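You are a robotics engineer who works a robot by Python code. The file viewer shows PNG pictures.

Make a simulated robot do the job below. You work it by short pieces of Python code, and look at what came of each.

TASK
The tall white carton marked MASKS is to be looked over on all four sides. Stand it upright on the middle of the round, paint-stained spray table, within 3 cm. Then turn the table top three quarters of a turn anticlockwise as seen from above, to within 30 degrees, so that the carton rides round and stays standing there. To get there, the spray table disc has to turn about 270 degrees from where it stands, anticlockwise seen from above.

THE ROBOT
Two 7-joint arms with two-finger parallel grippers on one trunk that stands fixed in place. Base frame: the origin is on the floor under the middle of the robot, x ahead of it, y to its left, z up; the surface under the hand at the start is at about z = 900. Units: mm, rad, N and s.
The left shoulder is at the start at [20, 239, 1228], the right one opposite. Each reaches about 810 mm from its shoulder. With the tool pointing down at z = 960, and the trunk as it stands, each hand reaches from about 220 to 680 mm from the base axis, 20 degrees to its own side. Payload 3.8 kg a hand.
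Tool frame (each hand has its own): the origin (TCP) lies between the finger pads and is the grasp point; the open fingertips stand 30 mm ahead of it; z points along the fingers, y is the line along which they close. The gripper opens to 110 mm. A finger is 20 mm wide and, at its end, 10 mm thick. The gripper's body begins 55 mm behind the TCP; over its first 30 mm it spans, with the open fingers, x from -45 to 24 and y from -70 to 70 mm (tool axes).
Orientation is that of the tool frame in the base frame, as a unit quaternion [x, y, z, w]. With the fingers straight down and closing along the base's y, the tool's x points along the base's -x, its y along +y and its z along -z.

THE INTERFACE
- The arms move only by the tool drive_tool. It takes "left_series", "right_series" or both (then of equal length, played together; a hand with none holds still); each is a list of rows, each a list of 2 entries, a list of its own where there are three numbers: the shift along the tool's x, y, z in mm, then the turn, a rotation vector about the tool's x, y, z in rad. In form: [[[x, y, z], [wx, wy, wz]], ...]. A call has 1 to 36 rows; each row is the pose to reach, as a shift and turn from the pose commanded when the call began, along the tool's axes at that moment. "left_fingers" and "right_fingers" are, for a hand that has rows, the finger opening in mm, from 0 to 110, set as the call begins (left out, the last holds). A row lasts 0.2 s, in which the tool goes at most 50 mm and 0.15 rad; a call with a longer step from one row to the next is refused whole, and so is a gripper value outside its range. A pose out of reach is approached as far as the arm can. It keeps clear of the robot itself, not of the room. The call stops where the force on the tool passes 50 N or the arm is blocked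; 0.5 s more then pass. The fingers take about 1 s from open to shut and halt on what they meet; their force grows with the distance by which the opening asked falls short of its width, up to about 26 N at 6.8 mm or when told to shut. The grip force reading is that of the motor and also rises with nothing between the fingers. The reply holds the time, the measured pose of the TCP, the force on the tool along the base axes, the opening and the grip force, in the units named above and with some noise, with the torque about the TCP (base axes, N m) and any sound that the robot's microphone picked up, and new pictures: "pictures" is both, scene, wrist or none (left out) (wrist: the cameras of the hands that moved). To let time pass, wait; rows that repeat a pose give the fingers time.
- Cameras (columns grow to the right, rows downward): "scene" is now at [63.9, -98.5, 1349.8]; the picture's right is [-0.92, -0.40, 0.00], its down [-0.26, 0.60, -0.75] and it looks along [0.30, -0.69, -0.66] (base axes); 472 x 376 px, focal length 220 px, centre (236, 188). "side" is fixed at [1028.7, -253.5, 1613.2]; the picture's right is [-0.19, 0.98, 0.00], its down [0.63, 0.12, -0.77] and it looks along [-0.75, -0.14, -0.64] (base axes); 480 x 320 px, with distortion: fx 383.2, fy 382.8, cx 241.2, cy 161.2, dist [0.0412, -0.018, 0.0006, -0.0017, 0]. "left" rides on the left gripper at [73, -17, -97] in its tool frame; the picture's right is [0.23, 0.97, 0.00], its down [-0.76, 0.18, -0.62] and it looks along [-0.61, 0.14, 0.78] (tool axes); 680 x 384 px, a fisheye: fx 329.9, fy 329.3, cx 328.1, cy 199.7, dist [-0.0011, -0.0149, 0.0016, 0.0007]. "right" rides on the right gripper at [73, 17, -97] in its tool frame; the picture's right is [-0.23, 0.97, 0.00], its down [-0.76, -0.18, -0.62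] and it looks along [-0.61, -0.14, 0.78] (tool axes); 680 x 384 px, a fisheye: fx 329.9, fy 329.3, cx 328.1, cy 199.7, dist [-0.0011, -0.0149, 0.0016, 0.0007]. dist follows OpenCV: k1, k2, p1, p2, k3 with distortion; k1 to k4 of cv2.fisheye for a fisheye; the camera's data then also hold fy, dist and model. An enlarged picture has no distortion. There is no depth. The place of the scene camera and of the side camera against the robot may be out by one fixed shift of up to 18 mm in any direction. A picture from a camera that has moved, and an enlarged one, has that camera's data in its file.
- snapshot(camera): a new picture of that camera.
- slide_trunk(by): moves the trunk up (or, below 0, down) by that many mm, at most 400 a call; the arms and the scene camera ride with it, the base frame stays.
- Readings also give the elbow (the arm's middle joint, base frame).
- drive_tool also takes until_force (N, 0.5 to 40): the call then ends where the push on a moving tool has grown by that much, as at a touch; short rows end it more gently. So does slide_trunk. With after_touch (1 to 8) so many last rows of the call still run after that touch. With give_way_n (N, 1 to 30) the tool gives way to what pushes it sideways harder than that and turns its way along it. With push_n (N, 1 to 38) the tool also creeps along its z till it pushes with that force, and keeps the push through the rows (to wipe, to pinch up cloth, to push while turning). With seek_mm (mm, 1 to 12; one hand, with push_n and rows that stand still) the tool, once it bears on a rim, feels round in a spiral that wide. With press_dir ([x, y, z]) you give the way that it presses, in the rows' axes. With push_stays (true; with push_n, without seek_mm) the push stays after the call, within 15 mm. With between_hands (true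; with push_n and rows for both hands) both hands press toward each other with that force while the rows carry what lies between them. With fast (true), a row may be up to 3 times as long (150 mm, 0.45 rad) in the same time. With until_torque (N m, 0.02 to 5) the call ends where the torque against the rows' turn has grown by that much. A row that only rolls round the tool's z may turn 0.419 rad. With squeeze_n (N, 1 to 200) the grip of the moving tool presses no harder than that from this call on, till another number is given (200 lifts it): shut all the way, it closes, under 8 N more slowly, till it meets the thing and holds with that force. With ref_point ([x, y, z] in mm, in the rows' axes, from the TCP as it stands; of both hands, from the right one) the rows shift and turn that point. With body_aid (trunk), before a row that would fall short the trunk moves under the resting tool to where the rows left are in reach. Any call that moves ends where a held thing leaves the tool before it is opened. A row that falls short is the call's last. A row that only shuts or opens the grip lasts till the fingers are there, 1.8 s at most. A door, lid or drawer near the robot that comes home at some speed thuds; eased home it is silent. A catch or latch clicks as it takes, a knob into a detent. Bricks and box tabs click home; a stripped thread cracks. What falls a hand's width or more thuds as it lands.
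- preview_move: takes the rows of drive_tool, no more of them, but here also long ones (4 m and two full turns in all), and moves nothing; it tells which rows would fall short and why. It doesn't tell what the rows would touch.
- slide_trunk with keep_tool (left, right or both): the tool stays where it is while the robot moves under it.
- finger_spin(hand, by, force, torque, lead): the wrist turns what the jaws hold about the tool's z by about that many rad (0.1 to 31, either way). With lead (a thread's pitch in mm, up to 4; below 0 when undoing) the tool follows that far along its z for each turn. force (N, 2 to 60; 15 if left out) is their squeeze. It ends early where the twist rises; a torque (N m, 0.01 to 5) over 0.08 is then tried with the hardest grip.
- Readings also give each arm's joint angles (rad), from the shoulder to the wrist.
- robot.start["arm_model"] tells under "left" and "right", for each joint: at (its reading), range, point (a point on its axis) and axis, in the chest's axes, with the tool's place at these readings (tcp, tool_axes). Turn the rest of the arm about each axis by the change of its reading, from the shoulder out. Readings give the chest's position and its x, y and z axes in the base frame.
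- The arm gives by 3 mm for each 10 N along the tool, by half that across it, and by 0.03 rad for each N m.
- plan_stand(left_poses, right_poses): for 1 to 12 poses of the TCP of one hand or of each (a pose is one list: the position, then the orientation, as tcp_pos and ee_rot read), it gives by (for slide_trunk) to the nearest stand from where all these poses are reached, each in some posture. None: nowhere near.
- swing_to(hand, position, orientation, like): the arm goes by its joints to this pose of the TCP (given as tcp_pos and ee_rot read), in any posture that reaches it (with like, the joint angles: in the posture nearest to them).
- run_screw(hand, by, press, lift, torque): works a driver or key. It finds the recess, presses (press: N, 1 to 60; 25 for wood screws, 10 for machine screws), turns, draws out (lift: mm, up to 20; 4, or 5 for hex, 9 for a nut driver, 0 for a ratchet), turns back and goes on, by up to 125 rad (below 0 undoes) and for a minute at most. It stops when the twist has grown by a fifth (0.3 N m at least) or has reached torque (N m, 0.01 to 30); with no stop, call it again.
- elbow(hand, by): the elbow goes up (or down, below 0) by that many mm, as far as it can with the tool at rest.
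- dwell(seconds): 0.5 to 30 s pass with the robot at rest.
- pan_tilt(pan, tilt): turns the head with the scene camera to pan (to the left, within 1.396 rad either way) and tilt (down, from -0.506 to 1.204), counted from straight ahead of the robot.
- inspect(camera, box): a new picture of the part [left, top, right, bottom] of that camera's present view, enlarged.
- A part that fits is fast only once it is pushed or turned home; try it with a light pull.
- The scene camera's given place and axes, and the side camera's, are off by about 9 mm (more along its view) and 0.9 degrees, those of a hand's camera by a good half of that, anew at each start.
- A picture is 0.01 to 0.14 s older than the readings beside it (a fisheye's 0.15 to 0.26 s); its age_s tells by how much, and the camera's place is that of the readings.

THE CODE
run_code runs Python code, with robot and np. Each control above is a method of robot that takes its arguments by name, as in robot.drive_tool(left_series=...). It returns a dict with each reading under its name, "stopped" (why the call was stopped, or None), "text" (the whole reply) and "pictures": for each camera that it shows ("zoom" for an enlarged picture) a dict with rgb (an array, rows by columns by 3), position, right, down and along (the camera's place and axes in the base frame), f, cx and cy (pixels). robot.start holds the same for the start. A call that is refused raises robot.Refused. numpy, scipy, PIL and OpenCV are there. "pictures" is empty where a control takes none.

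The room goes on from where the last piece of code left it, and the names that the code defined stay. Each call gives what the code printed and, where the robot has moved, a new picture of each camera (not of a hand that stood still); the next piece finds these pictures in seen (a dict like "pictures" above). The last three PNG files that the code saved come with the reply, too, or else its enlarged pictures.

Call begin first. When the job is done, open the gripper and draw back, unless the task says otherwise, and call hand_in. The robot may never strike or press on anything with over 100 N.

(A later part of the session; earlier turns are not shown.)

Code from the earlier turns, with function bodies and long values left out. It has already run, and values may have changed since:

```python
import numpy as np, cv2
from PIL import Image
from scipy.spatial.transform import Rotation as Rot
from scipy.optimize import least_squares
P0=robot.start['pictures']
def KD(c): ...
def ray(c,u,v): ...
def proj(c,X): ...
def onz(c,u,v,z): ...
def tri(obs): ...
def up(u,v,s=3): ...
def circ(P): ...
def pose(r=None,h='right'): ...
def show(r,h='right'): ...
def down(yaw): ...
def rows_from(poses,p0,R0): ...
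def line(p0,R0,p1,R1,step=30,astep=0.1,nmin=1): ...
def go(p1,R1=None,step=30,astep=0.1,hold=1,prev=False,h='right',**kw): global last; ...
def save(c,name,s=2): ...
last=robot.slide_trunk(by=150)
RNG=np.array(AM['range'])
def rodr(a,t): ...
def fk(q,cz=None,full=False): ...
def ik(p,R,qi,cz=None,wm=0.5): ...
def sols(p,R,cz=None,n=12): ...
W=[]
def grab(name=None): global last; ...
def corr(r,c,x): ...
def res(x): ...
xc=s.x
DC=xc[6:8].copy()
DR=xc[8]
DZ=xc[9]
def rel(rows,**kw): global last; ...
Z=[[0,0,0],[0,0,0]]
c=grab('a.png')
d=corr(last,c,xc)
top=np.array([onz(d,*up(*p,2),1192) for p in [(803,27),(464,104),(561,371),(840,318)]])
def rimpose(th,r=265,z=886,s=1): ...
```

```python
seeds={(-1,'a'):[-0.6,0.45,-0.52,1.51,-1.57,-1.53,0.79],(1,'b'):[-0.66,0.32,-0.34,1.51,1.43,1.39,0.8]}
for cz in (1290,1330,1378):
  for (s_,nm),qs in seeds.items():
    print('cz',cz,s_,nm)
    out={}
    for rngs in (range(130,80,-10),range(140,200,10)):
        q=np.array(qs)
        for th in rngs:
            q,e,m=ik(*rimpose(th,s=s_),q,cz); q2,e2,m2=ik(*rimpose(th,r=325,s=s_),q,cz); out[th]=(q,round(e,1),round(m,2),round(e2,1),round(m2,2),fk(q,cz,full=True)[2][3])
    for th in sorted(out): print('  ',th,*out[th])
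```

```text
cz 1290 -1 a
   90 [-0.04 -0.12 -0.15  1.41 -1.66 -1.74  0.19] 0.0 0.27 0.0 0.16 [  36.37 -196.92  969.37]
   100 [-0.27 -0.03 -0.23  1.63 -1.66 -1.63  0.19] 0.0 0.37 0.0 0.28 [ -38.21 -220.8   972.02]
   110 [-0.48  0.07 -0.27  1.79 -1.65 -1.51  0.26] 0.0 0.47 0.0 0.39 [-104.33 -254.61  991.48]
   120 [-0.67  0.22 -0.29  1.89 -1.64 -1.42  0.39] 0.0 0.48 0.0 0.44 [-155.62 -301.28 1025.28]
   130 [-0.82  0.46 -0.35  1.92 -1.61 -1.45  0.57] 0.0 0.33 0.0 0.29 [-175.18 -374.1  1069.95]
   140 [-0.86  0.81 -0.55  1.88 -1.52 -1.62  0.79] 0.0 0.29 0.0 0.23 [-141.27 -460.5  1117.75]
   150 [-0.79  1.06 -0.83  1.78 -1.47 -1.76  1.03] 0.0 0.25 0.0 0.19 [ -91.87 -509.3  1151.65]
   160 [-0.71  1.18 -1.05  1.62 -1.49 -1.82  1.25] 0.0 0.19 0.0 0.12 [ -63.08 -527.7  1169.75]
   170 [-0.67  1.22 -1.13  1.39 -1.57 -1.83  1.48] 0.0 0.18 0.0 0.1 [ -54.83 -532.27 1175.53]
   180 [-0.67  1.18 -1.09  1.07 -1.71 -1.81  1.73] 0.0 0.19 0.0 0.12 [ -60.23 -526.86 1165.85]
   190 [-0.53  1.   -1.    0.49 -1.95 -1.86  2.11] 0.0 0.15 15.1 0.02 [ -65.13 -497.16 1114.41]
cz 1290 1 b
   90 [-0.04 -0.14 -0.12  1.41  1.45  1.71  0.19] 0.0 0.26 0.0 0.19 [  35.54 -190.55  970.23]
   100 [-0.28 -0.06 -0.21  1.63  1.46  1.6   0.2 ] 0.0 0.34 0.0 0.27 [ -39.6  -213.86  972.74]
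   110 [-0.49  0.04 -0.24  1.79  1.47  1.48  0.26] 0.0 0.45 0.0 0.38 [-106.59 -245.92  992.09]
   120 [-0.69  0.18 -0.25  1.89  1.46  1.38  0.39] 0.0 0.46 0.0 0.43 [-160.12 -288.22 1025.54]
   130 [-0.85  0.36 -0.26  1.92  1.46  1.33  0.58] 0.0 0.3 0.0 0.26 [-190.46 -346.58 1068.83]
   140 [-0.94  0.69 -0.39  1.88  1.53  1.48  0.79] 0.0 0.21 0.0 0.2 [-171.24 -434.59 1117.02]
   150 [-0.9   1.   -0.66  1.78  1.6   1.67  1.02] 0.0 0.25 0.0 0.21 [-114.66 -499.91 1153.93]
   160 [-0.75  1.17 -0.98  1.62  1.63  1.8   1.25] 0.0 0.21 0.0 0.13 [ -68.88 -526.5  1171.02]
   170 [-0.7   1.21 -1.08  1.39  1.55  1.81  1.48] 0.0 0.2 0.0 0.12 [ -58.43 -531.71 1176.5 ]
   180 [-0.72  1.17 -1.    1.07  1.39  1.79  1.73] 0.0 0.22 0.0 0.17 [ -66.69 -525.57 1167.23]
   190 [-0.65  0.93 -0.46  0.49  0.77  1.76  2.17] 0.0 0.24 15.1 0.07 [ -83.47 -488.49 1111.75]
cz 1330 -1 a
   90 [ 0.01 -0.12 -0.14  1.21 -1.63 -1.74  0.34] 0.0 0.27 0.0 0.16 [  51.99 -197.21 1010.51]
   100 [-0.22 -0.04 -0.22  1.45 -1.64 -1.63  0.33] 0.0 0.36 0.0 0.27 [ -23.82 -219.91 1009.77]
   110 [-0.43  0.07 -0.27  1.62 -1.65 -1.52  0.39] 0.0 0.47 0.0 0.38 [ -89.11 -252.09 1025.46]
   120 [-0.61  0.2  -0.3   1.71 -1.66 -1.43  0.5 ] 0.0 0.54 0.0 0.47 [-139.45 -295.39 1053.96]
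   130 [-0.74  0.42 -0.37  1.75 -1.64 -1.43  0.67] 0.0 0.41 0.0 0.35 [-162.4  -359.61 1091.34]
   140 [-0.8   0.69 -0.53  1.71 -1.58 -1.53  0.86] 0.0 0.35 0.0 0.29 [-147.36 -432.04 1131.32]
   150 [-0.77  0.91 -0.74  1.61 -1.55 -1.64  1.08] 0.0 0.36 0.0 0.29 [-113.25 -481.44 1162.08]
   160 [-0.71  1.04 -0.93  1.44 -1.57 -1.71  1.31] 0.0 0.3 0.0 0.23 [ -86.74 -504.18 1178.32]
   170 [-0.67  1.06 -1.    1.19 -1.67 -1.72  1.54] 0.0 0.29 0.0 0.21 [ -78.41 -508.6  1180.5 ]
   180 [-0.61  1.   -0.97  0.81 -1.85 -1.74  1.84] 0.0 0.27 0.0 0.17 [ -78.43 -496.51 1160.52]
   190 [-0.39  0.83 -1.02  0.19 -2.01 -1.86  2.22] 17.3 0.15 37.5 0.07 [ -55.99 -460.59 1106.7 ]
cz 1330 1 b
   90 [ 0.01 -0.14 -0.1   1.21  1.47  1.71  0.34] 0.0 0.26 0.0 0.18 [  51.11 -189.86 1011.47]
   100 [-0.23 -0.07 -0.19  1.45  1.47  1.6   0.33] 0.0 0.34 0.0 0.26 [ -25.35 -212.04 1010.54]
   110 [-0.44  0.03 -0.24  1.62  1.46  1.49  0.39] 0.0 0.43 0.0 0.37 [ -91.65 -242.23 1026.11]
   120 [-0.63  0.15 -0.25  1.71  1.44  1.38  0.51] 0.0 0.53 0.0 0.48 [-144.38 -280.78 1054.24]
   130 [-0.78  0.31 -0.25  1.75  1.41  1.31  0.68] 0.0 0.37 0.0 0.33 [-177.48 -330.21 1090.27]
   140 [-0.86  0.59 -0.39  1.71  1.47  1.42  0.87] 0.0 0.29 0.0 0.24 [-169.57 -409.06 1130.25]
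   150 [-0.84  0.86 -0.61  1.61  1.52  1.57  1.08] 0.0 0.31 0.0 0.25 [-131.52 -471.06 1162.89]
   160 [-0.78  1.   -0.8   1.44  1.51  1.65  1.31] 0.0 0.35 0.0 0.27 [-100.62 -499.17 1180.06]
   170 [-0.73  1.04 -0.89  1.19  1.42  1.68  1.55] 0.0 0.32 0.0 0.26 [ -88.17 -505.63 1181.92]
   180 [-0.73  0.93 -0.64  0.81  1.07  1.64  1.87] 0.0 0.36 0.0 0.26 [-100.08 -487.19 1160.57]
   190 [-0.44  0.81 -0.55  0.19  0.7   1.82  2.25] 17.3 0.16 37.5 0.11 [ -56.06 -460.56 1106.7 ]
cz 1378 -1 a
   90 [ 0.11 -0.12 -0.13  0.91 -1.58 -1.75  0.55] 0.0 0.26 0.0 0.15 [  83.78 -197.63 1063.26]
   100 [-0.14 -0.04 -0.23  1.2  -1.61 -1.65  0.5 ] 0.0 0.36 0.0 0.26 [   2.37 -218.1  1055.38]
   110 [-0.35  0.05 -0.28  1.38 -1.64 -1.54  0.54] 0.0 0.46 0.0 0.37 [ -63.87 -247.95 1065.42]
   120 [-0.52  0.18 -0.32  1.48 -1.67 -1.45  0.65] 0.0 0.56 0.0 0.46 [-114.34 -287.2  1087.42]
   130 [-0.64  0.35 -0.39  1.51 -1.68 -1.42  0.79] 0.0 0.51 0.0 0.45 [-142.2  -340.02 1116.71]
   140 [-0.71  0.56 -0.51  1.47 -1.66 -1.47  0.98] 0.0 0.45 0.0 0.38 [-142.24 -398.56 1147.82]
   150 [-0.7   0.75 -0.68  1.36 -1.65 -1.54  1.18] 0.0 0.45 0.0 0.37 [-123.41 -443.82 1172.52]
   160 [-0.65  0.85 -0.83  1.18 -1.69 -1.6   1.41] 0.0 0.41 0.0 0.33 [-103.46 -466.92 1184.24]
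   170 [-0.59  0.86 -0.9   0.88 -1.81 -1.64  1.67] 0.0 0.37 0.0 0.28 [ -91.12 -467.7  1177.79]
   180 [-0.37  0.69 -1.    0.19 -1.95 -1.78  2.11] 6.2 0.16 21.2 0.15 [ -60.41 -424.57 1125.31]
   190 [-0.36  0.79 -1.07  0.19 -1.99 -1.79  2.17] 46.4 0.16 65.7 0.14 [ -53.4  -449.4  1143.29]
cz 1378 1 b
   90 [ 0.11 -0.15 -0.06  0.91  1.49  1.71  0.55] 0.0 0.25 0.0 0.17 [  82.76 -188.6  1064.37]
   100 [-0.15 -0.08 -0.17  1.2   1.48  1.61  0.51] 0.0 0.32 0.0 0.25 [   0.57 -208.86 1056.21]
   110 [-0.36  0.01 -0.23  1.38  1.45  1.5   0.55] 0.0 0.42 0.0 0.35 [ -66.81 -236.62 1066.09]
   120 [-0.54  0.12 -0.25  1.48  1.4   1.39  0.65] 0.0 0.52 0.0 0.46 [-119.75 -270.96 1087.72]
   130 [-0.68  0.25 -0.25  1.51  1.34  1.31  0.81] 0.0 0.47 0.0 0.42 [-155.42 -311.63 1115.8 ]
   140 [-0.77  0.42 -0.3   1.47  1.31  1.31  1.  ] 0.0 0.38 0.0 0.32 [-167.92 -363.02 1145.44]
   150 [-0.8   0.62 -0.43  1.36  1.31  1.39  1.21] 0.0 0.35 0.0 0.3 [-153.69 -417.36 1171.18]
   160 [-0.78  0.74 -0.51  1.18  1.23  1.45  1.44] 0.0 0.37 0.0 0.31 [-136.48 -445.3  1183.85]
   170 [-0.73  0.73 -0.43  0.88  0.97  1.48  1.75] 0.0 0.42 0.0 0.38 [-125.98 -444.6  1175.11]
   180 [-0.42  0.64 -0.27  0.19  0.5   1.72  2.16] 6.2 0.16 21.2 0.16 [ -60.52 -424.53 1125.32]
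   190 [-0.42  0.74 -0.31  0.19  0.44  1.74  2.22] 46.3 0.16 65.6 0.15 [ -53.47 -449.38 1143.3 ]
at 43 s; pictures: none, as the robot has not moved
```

```python
go([140,-640,1270],down(-133),prev=True)
go([140,-640,1270],down(-133))
go([-70,-620,1150],down(-133),prev=True)
for s_,qs in ((-1,[-0.71,1.04,-0.93,1.44,-1.57,-1.71,1.31]),(1,[-0.78,1.,-0.8,1.44,1.51,1.65,1.31])):
  qa,e,m=ik(np.array([-70,-620,1150.]),down(-133),np.array(last['right_joint angles']));print(qa,e,m)
  for th,r,z in ((165,390,1000),(175,370,1020)):
    qb,e,m=ik(*rimpose(th,r,z,s_),np.array(qs));print(s_,th,qb,e,m)
    for t in np.linspace(0,1,7):
        p,R,pts=fk(qa+(qb-qa)*t,full=True);print('    ',p,R[:,2],pts[3],pts[5],round(np.linalg.norm(p[:2]-DC)))
```

```text
every row is in reach
t 45.1 stop None p [ 138.7 -638.5 1269.5] z [ 0.  0. -1.] y [ 0.73 -0.68  0.  ] F [0.0, 1.1, 1.2] M [0.01, 0.0, 0.0] open 109.9 g 0.0 q [1.429, 2.162, -1.271, 1.833, -1.445, 1.723, -1.127] el [-131.2, -521.3, 1412.9]
every row is in reach
[ 0.54  2.51 -1.89  1.97 -0.7   0.54 -2.03] 0.013562284841289863 0.057156458951714395
-1 165 [-1.02  1.05 -0.95  1.43 -1.71 -2.    1.37] 0.0016527810566824945 0.010000000000000231
     [ -70.   -620.01 1150.  ] [-0. -0. -1.] [-112.78 -452.22 1583.88] [ -69.96 -620.03 1340.  ] 389
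     [  -1.85 -698.42 1109.66] [ 0.03 -0.29 -0.96] [ -35.38 -505.18 1555.31] [  -7.77 -643.11 1291.33] 335
     [  74.27 -710.6  1042.91] [ 0.27 -0.37 -0.89] [  17.46 -541.78 1493.92] [  22.14 -639.97 1211.41] 268
     [ 115.39 -665.81  974.63] [ 0.56 -0.28 -0.78] [  33.32 -560.28 1415.91] [   8.37 -613.32 1122.58] 214
     [ 103.84 -598.66  937.22] [ 0.8  -0.16 -0.58] [   9.11 -560.07 1341.1 ] [ -47.87 -568.58 1047.58] 215
     [  42.74 -540.76  945.84] [ 0.94 -0.15 -0.3 ] [ -48.47 -541.66 1288.08] [-136.02 -512.25 1003.57] 283
     [ -57.73 -499.44 1000.  ] [ 0.97 -0.26 -0.  ] [-124.96 -506.58 1269.76] [-241.25 -450.25  999.97] 390
-1 175 [-1.06  1.14 -0.89  1.22 -1.74 -2.    1.62] 0.0022183431178931885 0.010000000000000231
     [ -70.   -620.01 1150.  ] [-0. -0. -1.] [-112.78 -452.22 1583.88] [ -69.96 -620.03 1340.  ] 389
     [  -2.98 -718.1  1123.93] [ 0.03 -0.34 -0.94] [ -34.67 -502.59 1559.39] [  -8.15 -653.66 1302.59] 343
     [  80.51 -749.95 1070.36] [ 0.28 -0.45 -0.85] [  19.89 -538.44 1502.45] [  26.71 -663.98 1231.03] 281
     [ 130.57 -722.   1007.56] [ 0.58 -0.36 -0.73] [  38.67 -558.33 1428.57] [  19.45 -653.66 1145.69] 224
     [ 122.63 -666.19  967.54] [ 0.82 -0.2  -0.54] [  18.34 -561.76 1356.88] [ -32.92 -627.91 1069.7 ] 207
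     [  57.96 -612.08  970.03] [ 0.95 -0.1  -0.28] [ -35.07 -549.08 1305.48] [-123.45 -592.46 1023.01] 261
     [ -49.61 -568.13 1020.  ] [ 1.   -0.09 -0.  ] [-108.01 -521.42 1287.26] [-238.88 -551.56 1019.97] 370
[ 0.54  2.51 -1.89  1.97 -0.7   0.54 -2.03] 0.013562284841289863 0.057156458951714395
1 165 [-1.02  1.05 -0.95  1.43  1.43  2.    1.37] 0.0015721384847973126 0.010000000000001785
     [ -70.   -620.01 1150.  ] [-0. -0. -1.] [-112.78 -452.22 1583.88] [ -69.96 -620.03 1340.  ] 389
     [ -18.75 -572.33 1115.34] [-0.06  0.37 -0.93] [ -35.35 -505.18 1555.31] [  -7.69 -643.08 1291.32] 339
     [  26.27 -504.95 1077.69] [ 0.02  0.71 -0.7 ] [  17.51 -541.79 1493.91] [  22.26 -639.9  1211.38] 308
     [  61.44 -446.83 1047.6 ] [ 0.28  0.88 -0.39] [  33.34 -560.28 1415.87] [   8.49 -613.21 1122.52] 300
     [  76.22 -426.73 1022.27] [ 0.65  0.75 -0.13] [   9.08 -560.06 1341.07] [ -47.77 -568.46 1047.53] 298
     [  44.41 -452.58  999.71] [ 0.95  0.31 -0.02] [ -48.57 -541.65 1288.1 ] [-135.96 -512.18 1003.55] 312
     [ -57.73 -499.44 1000.  ] [ 0.97 -0.26 -0.  ] [-125.1  -506.55 1269.87] [-241.26 -450.27 1000.03] 390
1 175 [-1.06  1.13 -0.89  1.22  1.4   2.    1.62] 0.002132865055826191 0.010000000000000231
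     [ -70.   -620.01 1150.  ] [-0. -0. -1.] [-112.78 -452.22 1583.88] [ -69.96 -620.03 1340.  ] 389
     [ -20.16 -591.93 1123.29] [-0.06  0.32 -0.94] [ -34.62 -502.6  1559.4 ] [  -8.05 -653.64 1302.58] 339
     [  28.7  -542.79 1084.6 ] [ 0.01  0.64 -0.77] [  19.96 -538.45 1502.43] [  26.86 -663.91 1230.98] 296
     [  66.58 -497.39 1048.08] [ 0.25  0.82 -0.51] [  38.71 -558.34 1428.52] [  19.61 -653.55 1145.6 ] 273
     [  81.05 -484.17 1019.48] [ 0.6   0.76 -0.26] [  18.32 -561.75 1356.84] [ -32.79 -627.79 1069.61] 265
     [  48.9  -514.69 1003.42] [ 0.91  0.41 -0.1 ] [ -35.16 -549.06 1305.48] [-123.38 -592.39 1022.97] 283
     [ -49.61 -568.13 1020.  ] [ 1.   -0.09 -0.  ] [-108.15 -521.4  1287.37] [-238.89 -551.58 1020.03] 370
at 45 s; pictures: scene, right, side
```

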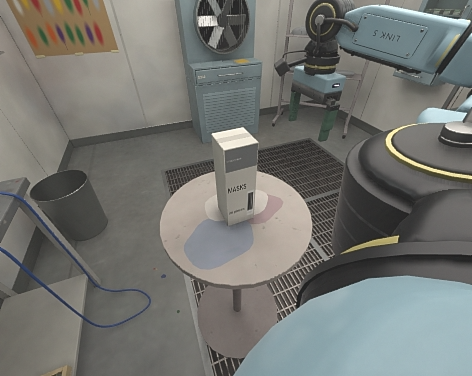

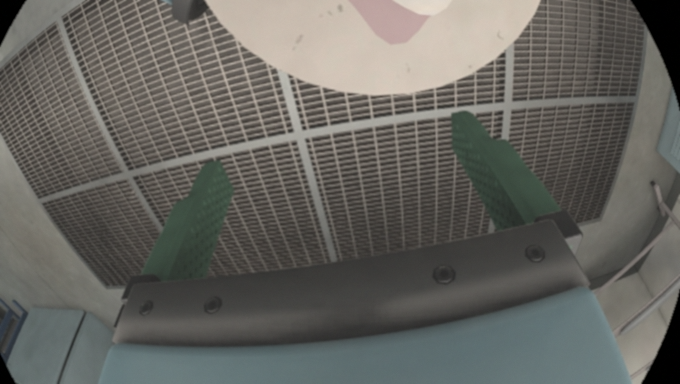

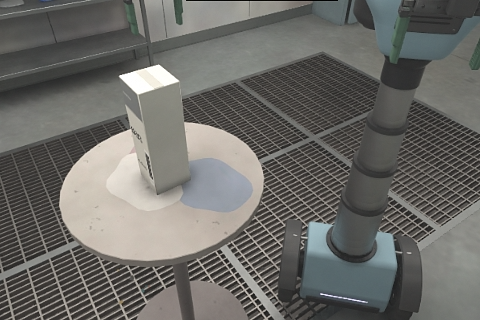

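```python
go([-110,-690,1200],down(-133),prev=True)
go([-110,-690,1200],down(-133),pictures='scene')
qa=np.array(last['right_joint angles'])
def chk(qa,qb,n=7):
    for t in np.linspace(0,1,n):
        p,R,pts=fk(qa+(qb-qa)*t,full=True);print('    ',p,R[:,2],pts[3],pts[5],round(np.linalg.norm(p[:2]-DC)))
qm=np.array([-0.8,1.4,-0.8,1.3,0.3,0.7,0.3])
qb,e,m=ik(*rimpose(160,360,940,1),np.array([-0.78,1.,-0.8,1.44,1.51,1.65,1.31]));print(qb,e,m)
chk(qa,qm);print();chk(qm,qb)
```

```text
every row is in reach
t 48.6 stop None p [-109.3 -690.9 1200.1] z [-0. -0. -1.] y [ 0.73 -0.68  0.  ] F [0.2, -1.2, -0.5] M [0.0, 0.01, -0.01] open 109.9 g 0.1 q [0.89, 2.559, -1.799, 1.62, -0.935, 1.0, -2.021] el [-178.1, -437.0, 1535.6]
[-0.93  0.87 -0.79  1.35  1.38  1.78  1.34] 0.0017487231067320125 0.22389508451156637
     [-108.67 -691.69 1198.97] [ 0. -0. -1.] [-181.11 -440.23 1534.51] [-108.92 -691.39 1388.97] 437
     [ -11.42 -713.27 1198.03] [-0.01  0.03 -1.  ] [-101.24 -485.63 1551.09] [ -10.03 -719.15 1387.93] 349
     [  70.09 -700.35 1148.32] [-0.    0.13 -0.99] [ -27.89 -521.2  1531.15] [  70.62 -725.94 1336.59] 268
     [ 114.79 -662.28 1069.79] [ 0.01  0.28 -0.96] [  23.3  -545.98 1482.47] [ 112.13 -715.08 1252.29] 213
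     [ 115.99 -612.84  985.22] [ 0.06  0.41 -0.91] [  42.19 -559.48 1418.9 ] [ 105.2  -691.34 1157.91] 203
     [  76.7  -566.82  911.94] [ 0.13  0.49 -0.86] [  26.08 -561.68 1357.05] [  51.56 -659.88 1075.67] 245
     [   2.01 -536.02  860.61] [ 0.22  0.47 -0.86] [ -19.99 -552.93 1312.73] [ -39.18 -625.36 1023.16] 323

     [   2.01 -536.02  860.61] [ 0.22  0.47 -0.86] [ -19.99 -552.93 1312.73] [ -39.18 -625.36 1023.16] 323
     [   9.6  -489.13  865.65] [ 0.42  0.56 -0.71] [ -41.48 -545.   1294.84] [ -69.9  -595.66 1001.42] 329
     [  21.   -460.3   877.82] [ 0.63  0.54 -0.55] [ -63.14 -534.68 1278.37] [ -99.34 -563.22  982.82] 329
     [  29.07 -449.42  893.48] [ 0.82  0.42 -0.39] [ -84.73 -522.04 1263.44] [-127.16 -528.33  967.41] 327
     [  27.43 -452.96  909.83] [ 0.95  0.2  -0.24] [-106.03 -507.18 1250.15] [-153.04 -491.33  955.18] 327
     [  11.77 -464.75  925.37] [ 0.99 -0.06 -0.11] [-126.83 -490.23 1238.59] [-176.7  -452.53  946.07] 336
     [ -19.31 -477.25  940.  ] [ 0.94 -0.34 -0.  ] [-146.89 -471.3  1228.81] [-197.85 -412.28  940.03] 360
at 49 s; pictures: scene, right, side
```

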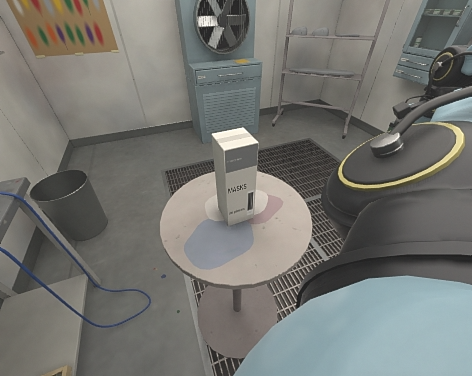

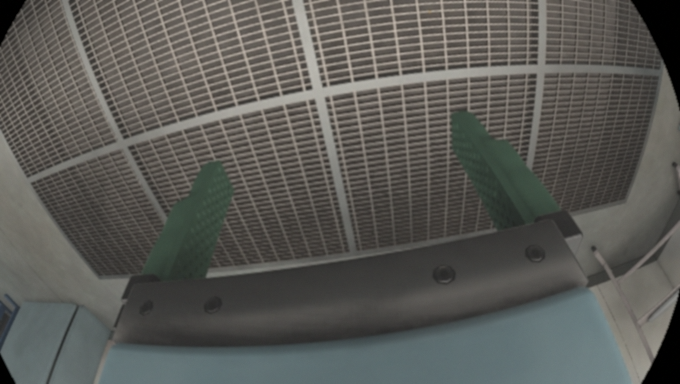

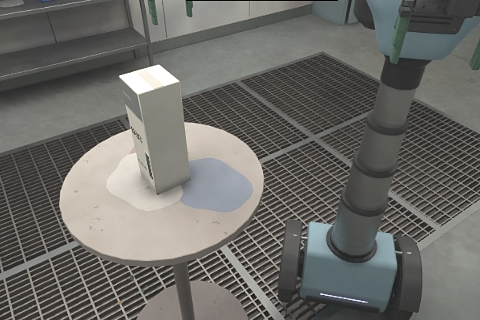

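```python
qb,e,m=ik(*rimpose(160,380,900,1),np.array([-0.78,1.,-0.8,1.44,1.51,1.65,1.31]));print(qb,e,m)
N=3
def traj(x):
    return np.vstack([qa,x.reshape(N,7),qb])
def f(x):
    Q=traj(x);out=[(np.diff(Q,axis=0)*[1.5,1.5,1,1,.7,.7,.4]).ravel()]
    pen=[]
    for a,b in zip(Q[:-1],Q[1:]):
        for t in (0.25,.5,.75,1):
            p,R,pts=fk(a+(b-a)*t,full=True)
            pen+=[max(0,380-np.linalg.norm(p[:2]-DC))/10,max(0,880-p[2])/20,max(0,330-np.linalg.norm(p[:2]))/20]
    return np.r_[out[0],pen]
x0=np.array([qa+(qb-qa)*(i+1)/(N+1) for i in range(N)]).ravel()
lo=np.tile(RNG[:,0]+.12,N);hi=np.tile(RNG[:,1]-.12,N)
s=least_squares(f,np.clip(x0,lo+.01,hi-.01),bounds=(lo,hi),max_nfev=60);Q=traj(s.x);print(Q)
for a,b in zip(Q[:-1],Q[1:]): chk(a,b,4);print()
```

```text
[-0.88  0.67 -0.66  1.09  1.23  1.71  1.47] 0.007463800718288231 0.26724339916658824
[[ 0.89  2.56 -1.8   1.62 -0.94  1.   -2.02]
 [ 0.33  2.05 -1.77  1.49 -0.58  1.19 -1.15]
 [-0.17  1.55 -1.6   1.35 -0.11  1.35 -0.28]
 [-0.62  1.04 -1.3   1.21  0.47  1.51  0.6 ]
 [-0.88  0.67 -0.66  1.09  1.23  1.71  1.47]]
     [-108.67 -691.69 1198.97] [ 0. -0. -1.] [-181.11 -440.23 1534.51] [-108.92 -691.39 1388.97] 437
     [ -82.06 -679.66 1177.1 ] [-0.12  0.17 -0.98] [-124.88 -479.85 1540.62] [ -58.8  -711.28 1363.  ] 409
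     [ -68.94 -656.33 1144.95] [-0.24  0.34 -0.91] [ -71.07 -512.65 1526.96] [ -22.39 -720.64 1317.57] 392
     [ -71.93 -622.66 1108.52] [-0.35  0.51 -0.79] [ -26.37 -537.71 1495.66] [  -6.01 -718.87 1258.51] 392

     [ -71.93 -622.66 1108.52] [-0.35  0.51 -0.79] [ -26.37 -537.71 1495.66] [  -6.01 -718.87 1258.51] 392
     [ -59.18 -581.29 1066.4 ] [-0.34  0.66 -0.67] [   3.88 -554.43 1450.55] [   5.43 -707.06 1193.32] 379
     [ -61.2  -530.28 1026.17] [-0.29  0.8  -0.52] [  17.53 -562.07 1398.05] [  -6.56 -682.79 1125.44] 387
     [ -75.67 -473.66  992.63] [-0.18  0.91 -0.37] [  13.14 -560.48 1344.07] [ -41.61 -646.84 1062.97] 414

     [ -75.67 -473.66  992.63] [-0.18  0.91 -0.37] [  13.14 -560.48 1344.07] [ -41.61 -646.84 1062.97] 414
     [ -72.1  -417.76  960.08] [ 0.04  0.97 -0.25] [  -6.27 -549.77 1293.95] [ -79.06 -601.37 1008.45] 432
     [ -76.18 -368.89  935.59] [ 0.29  0.94 -0.17] [ -39.48 -530.37 1252.61] [-131.56 -547.63  968.54] 458
     [ -89.1  -332.2   917.56] [ 0.55  0.82 -0.15] [ -82.97 -502.96 1223.85] [-194.07 -487.89  946.54] 488

     [ -89.1  -332.2   917.56] [ 0.55  0.82 -0.15] [ -82.97 -502.96 1223.85] [-194.07 -487.89  946.54] 488
     [ -34.41 -353.68  898.42] [ 0.85  0.52 -0.12] [-110.97 -479.08 1207.17] [-195.39 -451.94  921.5 ] 431
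     [ -13.69 -404.76  892.4 ] [ 0.99  0.1  -0.07] [-140.21 -452.76 1197.5 ] [-202.18 -424.23  906.26] 386
     [ -38.1  -470.41  900.  ] [ 0.94 -0.34 -0.  ] [-169.62 -424.55 1194.81] [-216.65 -405.44  900.03] 380
at 49 s; pictures: none, as the robot has not moved
```

```python
def swing(q):
    global last
    p,R=fk(q)
    last=robot.swing_to(hand='right',position=p.tolist(),orientation=Rot.from_matrix(R).as_quat().tolist(),like=list(map(float,q)));show(last)
    return np.abs(np.array(last['right_joint angles'])-q).max()
for q in Q[1:3]:
    e=swing(q);print(e)
    if e>0.3 or last['stopped']: break
```

```text
t 50.4 stop None p [ -72.5 -623.6 1109.1] z [-0.34  0.5  -0.79] y [-0.16 -0.86 -0.48] F [0.2, 0.5, -0.4] M [0.02, 0.03, -0.02] open 109.9 g 0.1 q [0.319, 2.059, -1.766, 1.496, -0.571, 1.183, -1.155] el [-27.0, -536.9, 1498.4]
0.01569389135201882
t 52.0 stop None p [ -74.7 -474.2  990.3] z [-0.18  0.91 -0.37] y [-0.98 -0.21 -0.04] F [0.1, -0.2, 0.0] M [0.02, -0.02, -0.02] open 109.9 g 0.1 q [0.005, 1.539, -1.777, 1.346, -0.098, 1.351, -0.281] el [13.0, -560.2, 1341.1]
0.18105030425946134
at 52 s; pictures: scene, right, side
```

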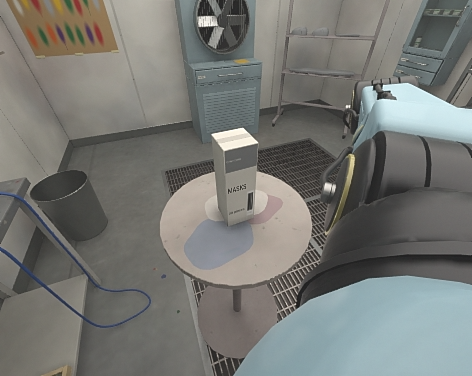

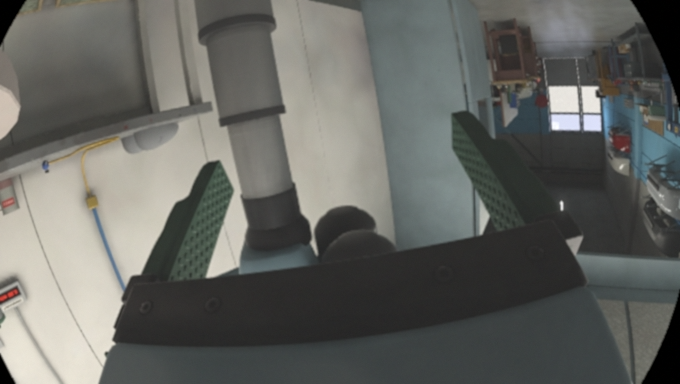

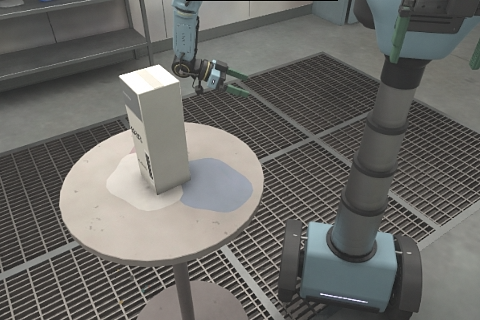

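```python
for q in Q[3:]:
    e=swing(q);print(e)
    if e>0.35 or last['stopped']: break
c=grab('a.png')
```

```text
t 53.9 stop None p [ -89.1 -332.1  917.7] z [ 0.55  0.82 -0.16] y [-0.38  0.42  0.82] F [-0.1, -1.5, -0.1] M [0.03, 0.03, -0.03] open 109.9 g 0.0 q [-0.63, 1.044, -1.292, 1.213, 0.471, 1.497, 0.599] el [-83.5, -502.7, 1225.5]
0.008391580138470855
t 55.6 stop None p [ -38.3 -470.8  900.9] z [ 0.94 -0.34  0.  ] y [-0. -0.  1.] F [0.0, -0.2, 0.2] M [0.0, -0.02, 0.04] open 109.9 g 0.0 q [-0.897, 0.653, -0.618, 1.087, 1.197, 1.691, 1.482] el [-172.1, -420.6, 1195.6]
0.040854028896404326
at 56 s; pictures: scene, right, side, a.png
```

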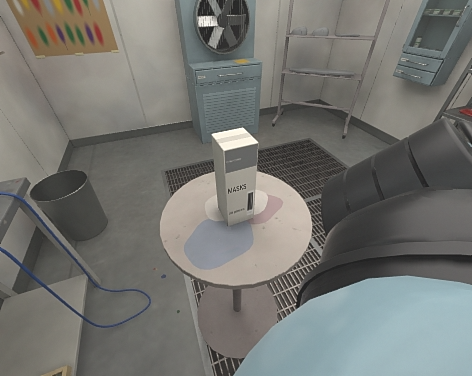

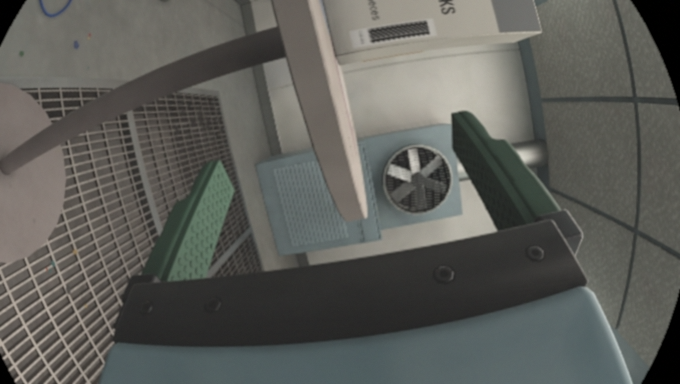

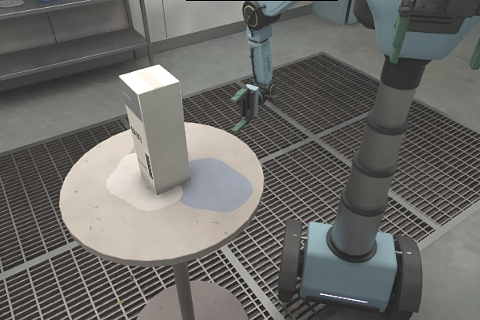

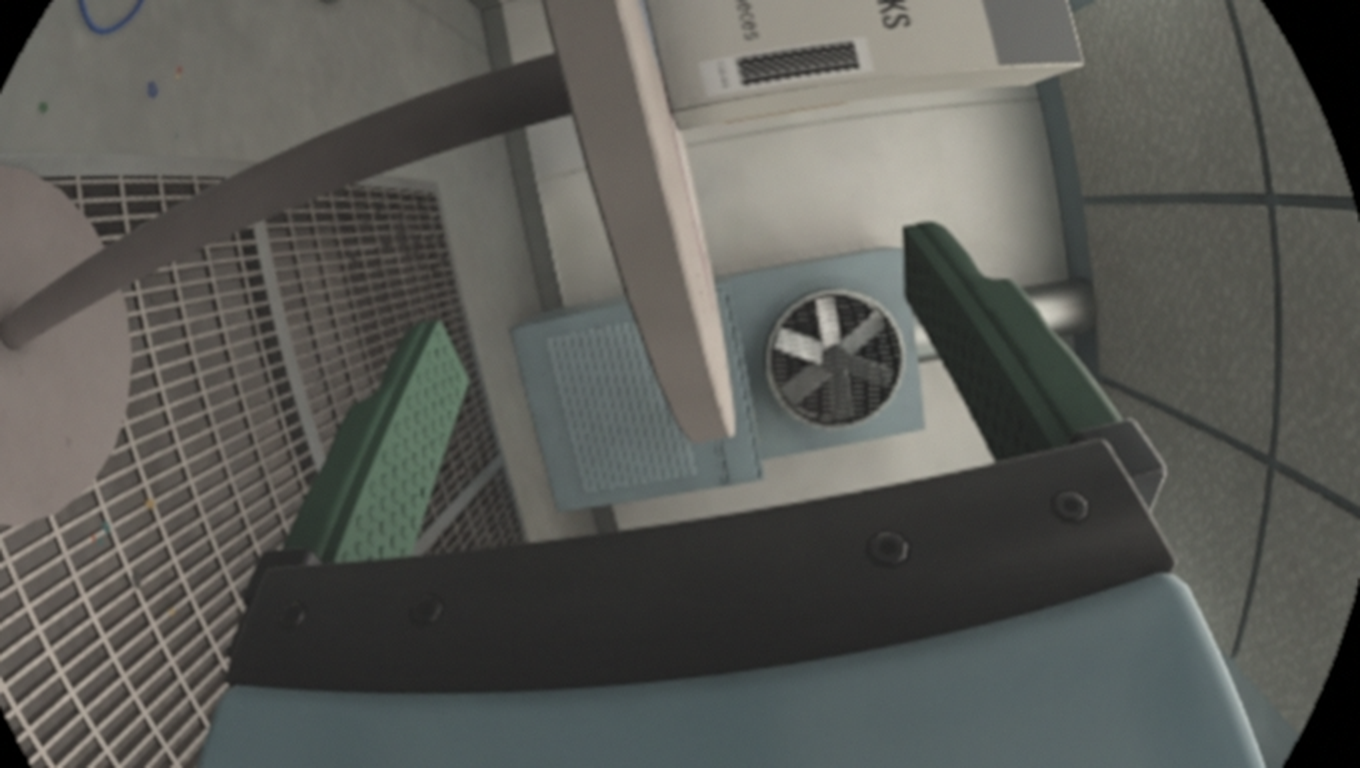

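```python
d=corr(last,c,xc)
def oncyl(d,u,v,R=DR):
    o,w=ray(d,u,v);oo=o[:2]-DC;a=w[:2]@w[:2];b=2*oo@w[:2];cc=oo@oo-R*R;t=(-b-np.sqrt(b*b-4*a*cc))/2/a;return o+t*w
for p in [(546,5),(598,200),(640,330),(616,5),(668,200),(703,330)]: print(p,oncyl(d,*up(*p,2)))
last=robot.slide_trunk(by=-45,keep_tool='right');show(last);print(last['chest position'])
def arc(th0,th1,r,z,dth=4):
    n=max(1,int(np.ceil(abs(th1-th0)/dth)));return [rimpose(th0+(th1-th0)*i/n,r,z,1) for i in range(1,n+1)]
p0,R0=pose()
L=line(p0,R0,*rimpose(160,330,886,1))+arc(160,104,330,886,7)+[rimpose(104,r,886,1) for r in (300,265)]+arc(104,174,265,886,7)+[rimpose(174,r,886,1) for r in (300,330)]
print(len(L),robot.preview_move(right_series=rows_from(L,p0,R0))['text'])
```

```text
(546, 5) [  99.01 -446.32  877.36]
(598, 200) [  67.12 -507.16  876.67]
(640, 330) [  52.93 -563.78  876.47]
(616, 5) [  95.47 -451.5   898.78]
(668, 200) [  65.21 -512.51  899.51]
(703, 330) [  52.09 -570.57  900.13]
t 57.6 stop None p [ -38.  -470.4  900.9] z [ 0.94 -0.34  0.  ] y [-0.  0.  1.] F [0.6, -0.3, 0.3] M [-0.03, 0.0, 0.0] open 109.9 g 0.1 q [-1.044, 0.761, -0.586, 1.328, 1.23, 1.709, 1.379] el [-180.2, -449.9, 1194.7]
[-0.7, 0.1, 1337.6]
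24 every row is in reach
at 58 s; pictures: scene, left, side
```

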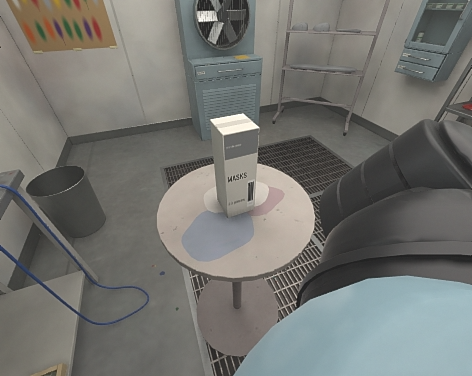

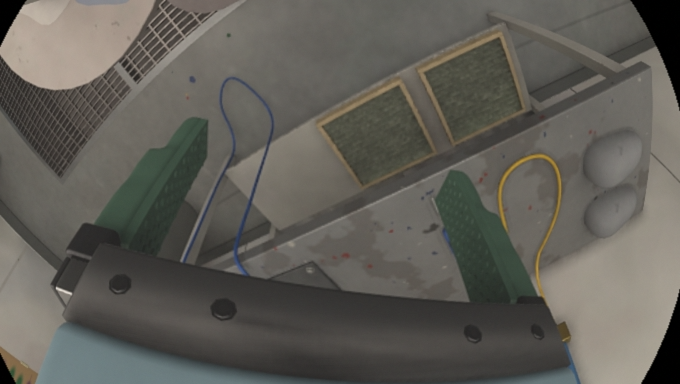

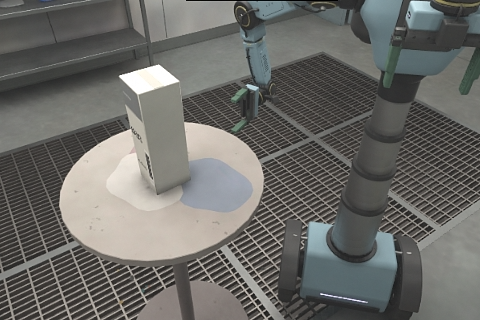

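```python
ZR=888.3
def path(L,hold=1,**kw):
    p0,R0=pose(); return rel(rows_from(L+[L[-1]]*hold,p0,R0),**kw)
p0,R0=pose()
path(line(p0,R0,*rimpose(160,335,ZR,1),step=20)+arc(160,105,335,ZR,4),right_fingers=70,pictures='both')
p,R=pose();print(p,rimpose(105,335,ZR,1)[0],(R.inv()*rimpose(105,335,ZR,1)[1]).as_rotvec().round(4))
c=grab('a.png')
```

```text
t 61.6 stop None p [ 233.6 -276.8  887.5] z [ 0.26 -0.96  0.01] y [0.01 0.01 1.  ] F [-0.5, -0.2, 0.1] M [-0.03, 0.06, 0.01] open 70.2 g 0.1 q [-0.323, -0.056, -0.394, 1.473, 1.445, 1.726, 0.37] el [-56.5, -206.4, 1022.9]
[ 233.6 -276.8  887.5] [ 232.28 -276.79  888.3 ] [ 0.   -0.    0.01]
at 62 s; pictures: scene, right, side, a.png
```

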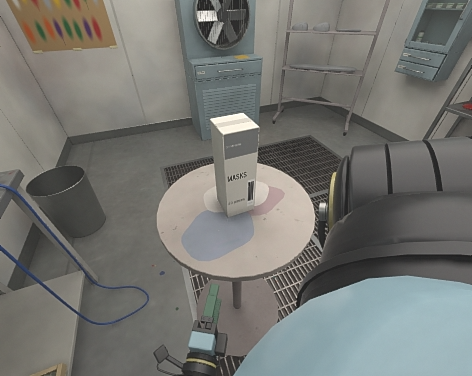

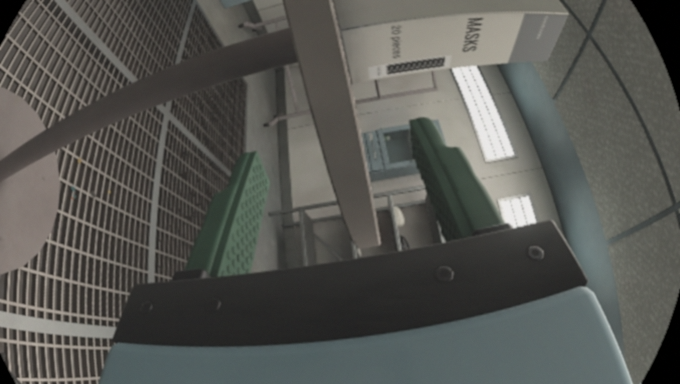

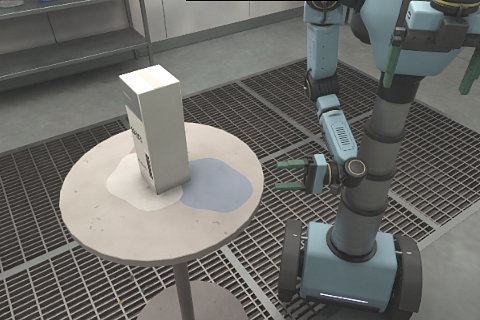

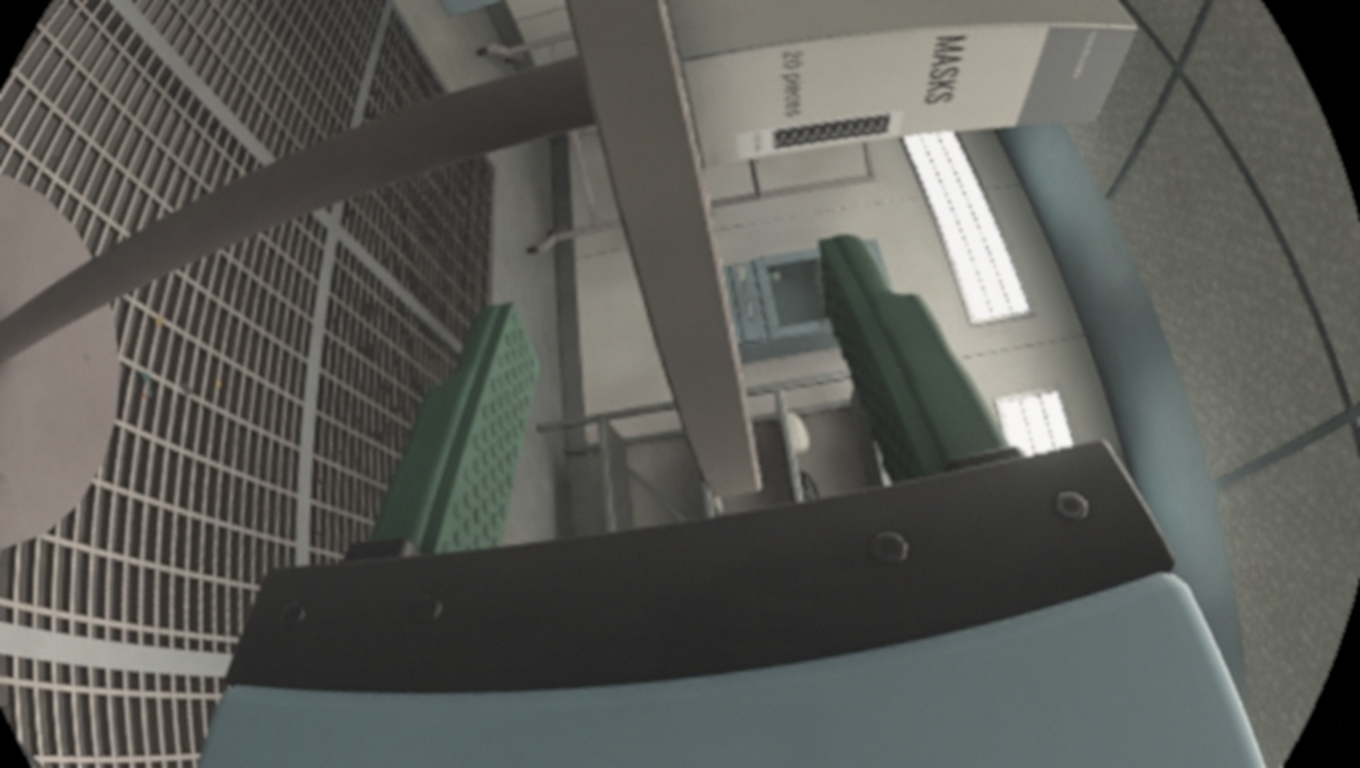

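```python
d1=corr(*W[-2],xc);d2=corr(*W[-1],xc)
def l2(d,u,v):
    o,w=ray(d,*up(u,v,2));w=w[:2]/np.linalg.norm(w[:2]);n=np.array([-w[1],w[0]]);return n,n@o[:2]
A_=[];b_=[]
for d,ps in ((d1,[(553,55),(570,113)]),(d2,[(582,56),(595,124)])):
    ls=[l2(d,*p) for p in ps];A_.append((ls[0][0]+ls[1][0])/2);b_.append((ls[0][1]+ls[1][1])/2)
pc=np.linalg.solve(A_,b_);print('post',pc,DC)
for d,p in ((d1,(712,439)),(d2,(740,493))):
    n,b=l2(d,*p);print('tangent',n@DC-b,n@pc-b)
for p in [(567,5),(630,250),(680,410),(660,5),(716,250),(746,410)]: print(p,oncyl(d2,*up(*p,2)))
SC=np.array([298.2,-604.6])
def topview(c,C=SC,z=900,n=290):
    g=np.arange(-n,n+1,1.);xx,yy=np.meshgrid(g,-g)
    uv=proj(c,np.stack([xx.ravel()+C[0],yy.ravel()+C[1],np.full(xx.size,z)],1)).reshape(*xx.shape,2).astype(np.float32)
    return cv2.remap(c['rgb'],uv[...,0],uv[...,1],cv2.INTER_CUBIC)
def polar(c,C=SC):
    r=np.arange(80,250,2.);t=np.radians(np.arange(0,360,.5));rr,tt=np.meshgrid(r,t)
    uv=proj(c,np.stack([(rr*np.cos(tt)).ravel()+C[0],(rr*np.sin(tt)).ravel()+C[1],np.full(rr.size,900)],1)).reshape(*rr.shape,2).astype(np.float32)
    im=cv2.remap(c['rgb'],uv[...,0],uv[...,1],cv2.INTER_LINEAR).astype(float)
    return (im[...,2]-im[...,0])/(im.sum(2)+1)
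def blue(c):
    a=polar(c);return np.clip((a+0.01)/0.04,0,1)
B0=blue(P0['side'])
def angle(c=None):
    c=c or robot.snapshot(camera='side')['pictures']['side']
    b=blue(c);sc_=[(np.roll(B0,k,0)*b).sum() for k in range(720)];k=int(np.argmax(sc_));return k/2,round(sc_[k]/(B0*B0).sum(),2)
print(angle())
Image.fromarray(np.hstack([topview(P0['side']),topview(seen['side'])])).save('a.png')
```

```text
post [ 316.82 -598.31] [ 318.98 -600.38]
tangent 264.9953433455441 264.03927934797485
tangent 266.7021897132371 263.7633420209812
(567, 5) [ 318.   -331.82  876.54]
(630, 250) [ 249.95 -340.85  876.17]
(680, 410) [ 188.93 -365.42  876.69]
(660, 5) [ 312.12 -331.91  898.93]
(716, 250) [ 244.88 -342.25  899.12]
(746, 410) [ 182.96 -368.82  898.59]
(0.0, np.float64(0.99))
at 62 s; pictures: a.png
```

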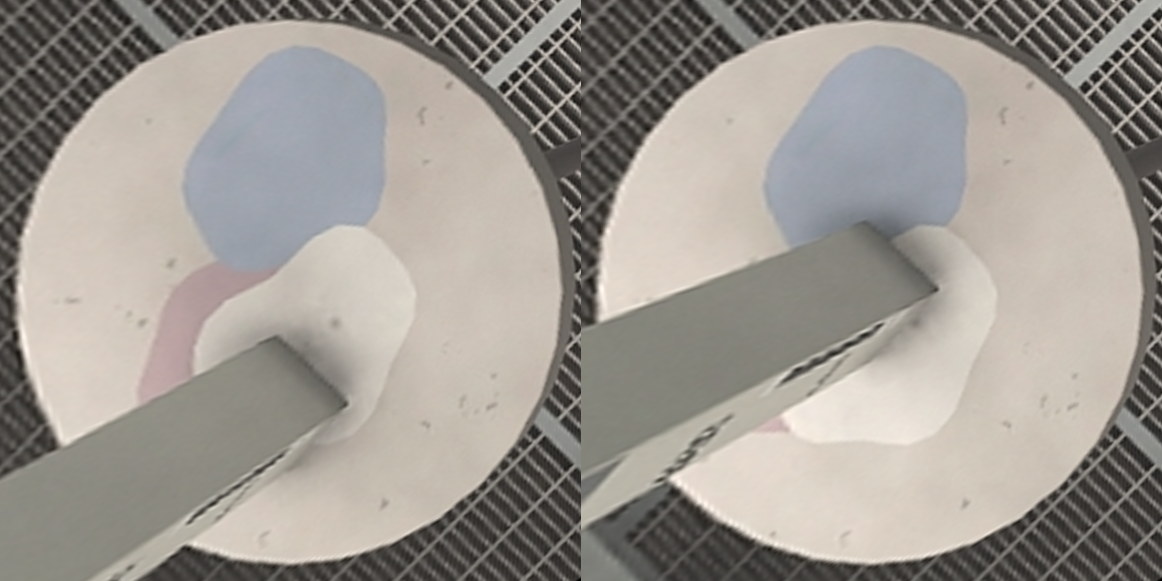

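```python
DC=np.array([317.5,-599.5]);ZR=887.8;RG=260
p0,R0=pose()
path(line(p0,R0,*rimpose(105,310,ZR,1),step=12),right_fingers=50)
p0,R0=pose()
path(line(p0,R0,*rimpose(105,RG,ZR,1),step=5),until_force=5)
if last['stopped'] is None:
    rel([Z]*8,right_fingers=0,squeeze_n=8,pictures='both');print(last['right_mean force'])
    print(robot.dwell(seconds=0.6)['right_mean force'],angle())
```

```text
t 63.0 stop None p [ 236.3 -300.6  886.2] z [ 0.25 -0.97 -0.01] y [ 0.   -0.01  1.  ] F [0.0, -0.2, 0.0] M [-0.01, 0.0, -0.01] open 50.3 g 0.1 q [-0.332, -0.023, -0.358, 1.506, 1.48, 1.689, 0.367] el [-58.6, -219.2, 1020.5]
t 65.4 stop None p [ 249.3 -348.1  888. ] z [ 0.26 -0.96  0.  ] y [-0.  0.  1.] F [0.1, 0.0, 0.5] M [0.01, 0.02, -0.02] open 50.3 g 0.1 q [-0.323, 0.051, -0.286, 1.534, 1.536, 1.609, 0.361] el [-55.4, -247.8, 1021.7]
t 69.7 stop None p [ 249.2 -347.8  887.9] z [ 0.26 -0.96  0.  ] y [0. 0. 1.] F [1.1, 0.3, -3.8] M [-0.08, -0.05, -0.02] open 24.8 g 8.2 q [-0.323, 0.049, -0.286, 1.532, 1.536, 1.609, 0.361] el [-54.0, -243.8, 1020.6]
[0.02, 0.13, -0.24]
[-0.13, 1.04, -4.22] (0.0, np.float64(0.99))
at 70 s; pictures: scene, right, side
```

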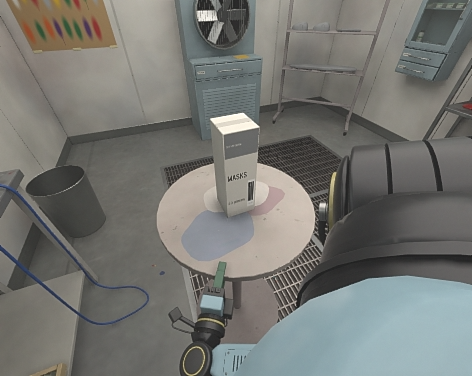

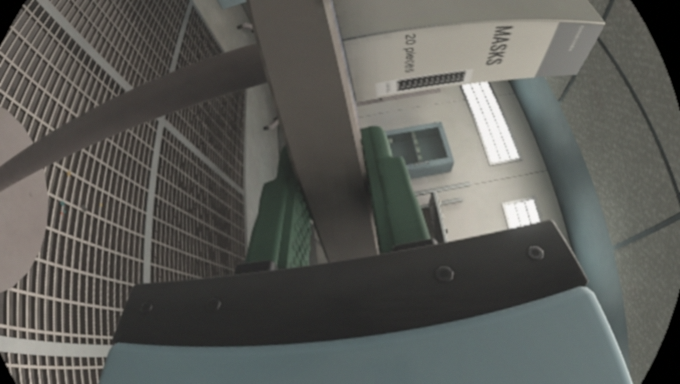

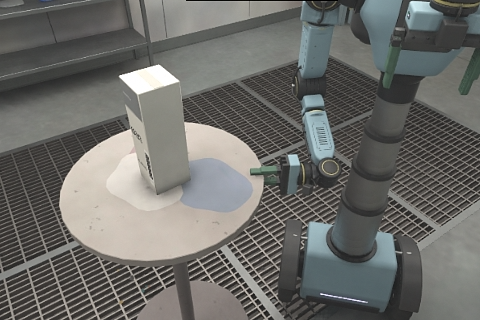

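```python
def turn(deg,n,dz=0,dr=0,hold=3,**kw):
    p0,R0=pose();C=np.r_[DC,p0[2]];L=[]
    for i in range(1,n+1):
        u=i/n;sm=0.5*u+0.5*(0.5-0.5*np.cos(np.pi*u))
        Rz=Rot.from_euler('z',deg*sm,degrees=True);v=Rz.apply(p0-C);k=min(1,i/3)
        L.append((C+v*(1+dr*k/np.linalg.norm(v))+[0,0,dz*k],Rz*R0))
    r=path(L,hold=hold,**kw);p,R=pose();e=(p[:2]-DC);rr=np.linalg.norm(e);e/=rr
    F=np.array(r.get('right_mean force',r['right_ft_force']))
    print('theta %.1f r %.1f z %.1f  Fr %.1f Ft %.1f Fz %.1f'%(np.degrees(np.arctan2(e[1],e[0]))%360,rr,p[2],F[:2]@e,F[:2]@[-e[1],e[0]],F[2]),'disc',angle())
    return F[:2]@e,F[2]
turn(12,12,dz=-0.5,until_force=12,pictures='both')
```

```text
t 73.6 stop None p [ 199.5 -368.2  886.9] z [ 0.46 -0.89  0.  ] y [0. 0. 1.] F [-0.7, 2.9, -0.2] M [-0.01, 0.01, -0.02] open 24.8 g 8.0 q [-0.538, 0.209, -0.34, 1.674, 1.534, 1.506, 0.471] el [-119.6, -299.0, 1050.0]
theta 117.0 r 259.7 z 886.9  Fr 2.5 Ft -0.2 Fz -0.1 disc (11.5, np.float64(0.96))
at 74 s; pictures: scene, right, side
```

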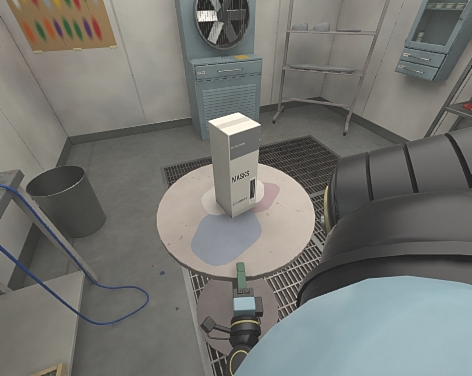

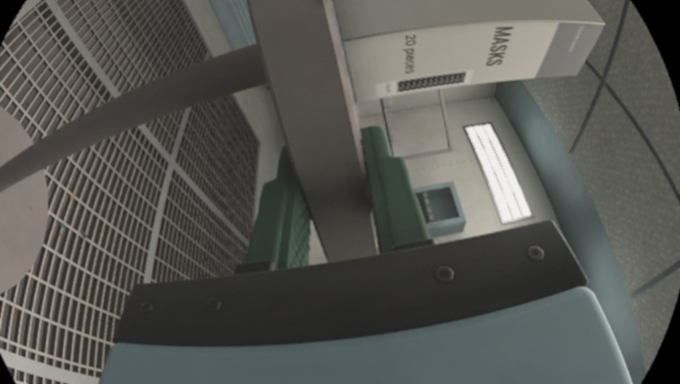

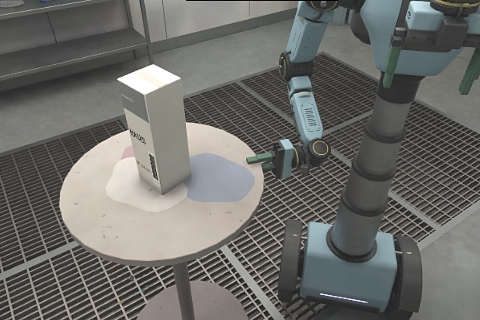

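```python
fr,fz=2.5,0
for k in range(3):
    fr,fz=turn(18.5,12,dz=np.clip(fz/7,-1.5,1.5),dr=np.clip(fr/3.5,-2,2),pictures='both' if k==2 else 'none')
    if last['stopped'] or max(abs(fr),abs(fz))>15: break
```

```text
t 76.7 stop None p [ 131.9 -418.   886.8] z [ 0.72 -0.7   0.  ] y [-0. -0.  1.] F [1.6, 0.4, -0.6] M [-0.01, 0.0, 0.13] open 24.8 g 8.0 q [-0.808, 0.503, -0.367, 1.712, 1.471, 1.4, 0.792] el [-168.9, -385.7, 1118.5]
theta 135.6 r 259.6 z 886.8  Fr 0.2 Ft -0.4 Fz -0.3 disc (30.0, np.float64(0.9))
t 79.8 stop None p [  82.7 -485.   887. ] z [ 0.9  -0.43  0.  ] y [-0.  0.  1.] F [1.8, -1.0, -0.4] M [-0.03, 0.0, 0.06] open 24.8 g 7.6 q [-0.953, 0.756, -0.377, 1.527, 1.319, 1.396, 1.211] el [-161.6, -453.1, 1173.2]
theta 154.0 r 261.2 z 887.0  Fr -2.7 Ft -0.3 Fz -0.6 disc (48.5, np.float64(0.82))
t 82.9 stop None p [  59.4 -566.5  886.8] z [ 0.99 -0.12  0.  ] y [0. 0. 1.] F [-2.9, 0.7, -0.6] M [0.0, 0.0, 0.12] open 24.8 g 7.5 q [-0.881, 0.895, -0.457, 1.086, 1.087, 1.511, 1.684] el [-127.5, -483.1, 1180.0]
theta 172.7 r 260.2 z 886.8  Fr 2.5 Ft 0.2 Fz -0.6 disc (66.5, np.float64(0.72))
at 83 s; pictures: scene, right, side
```

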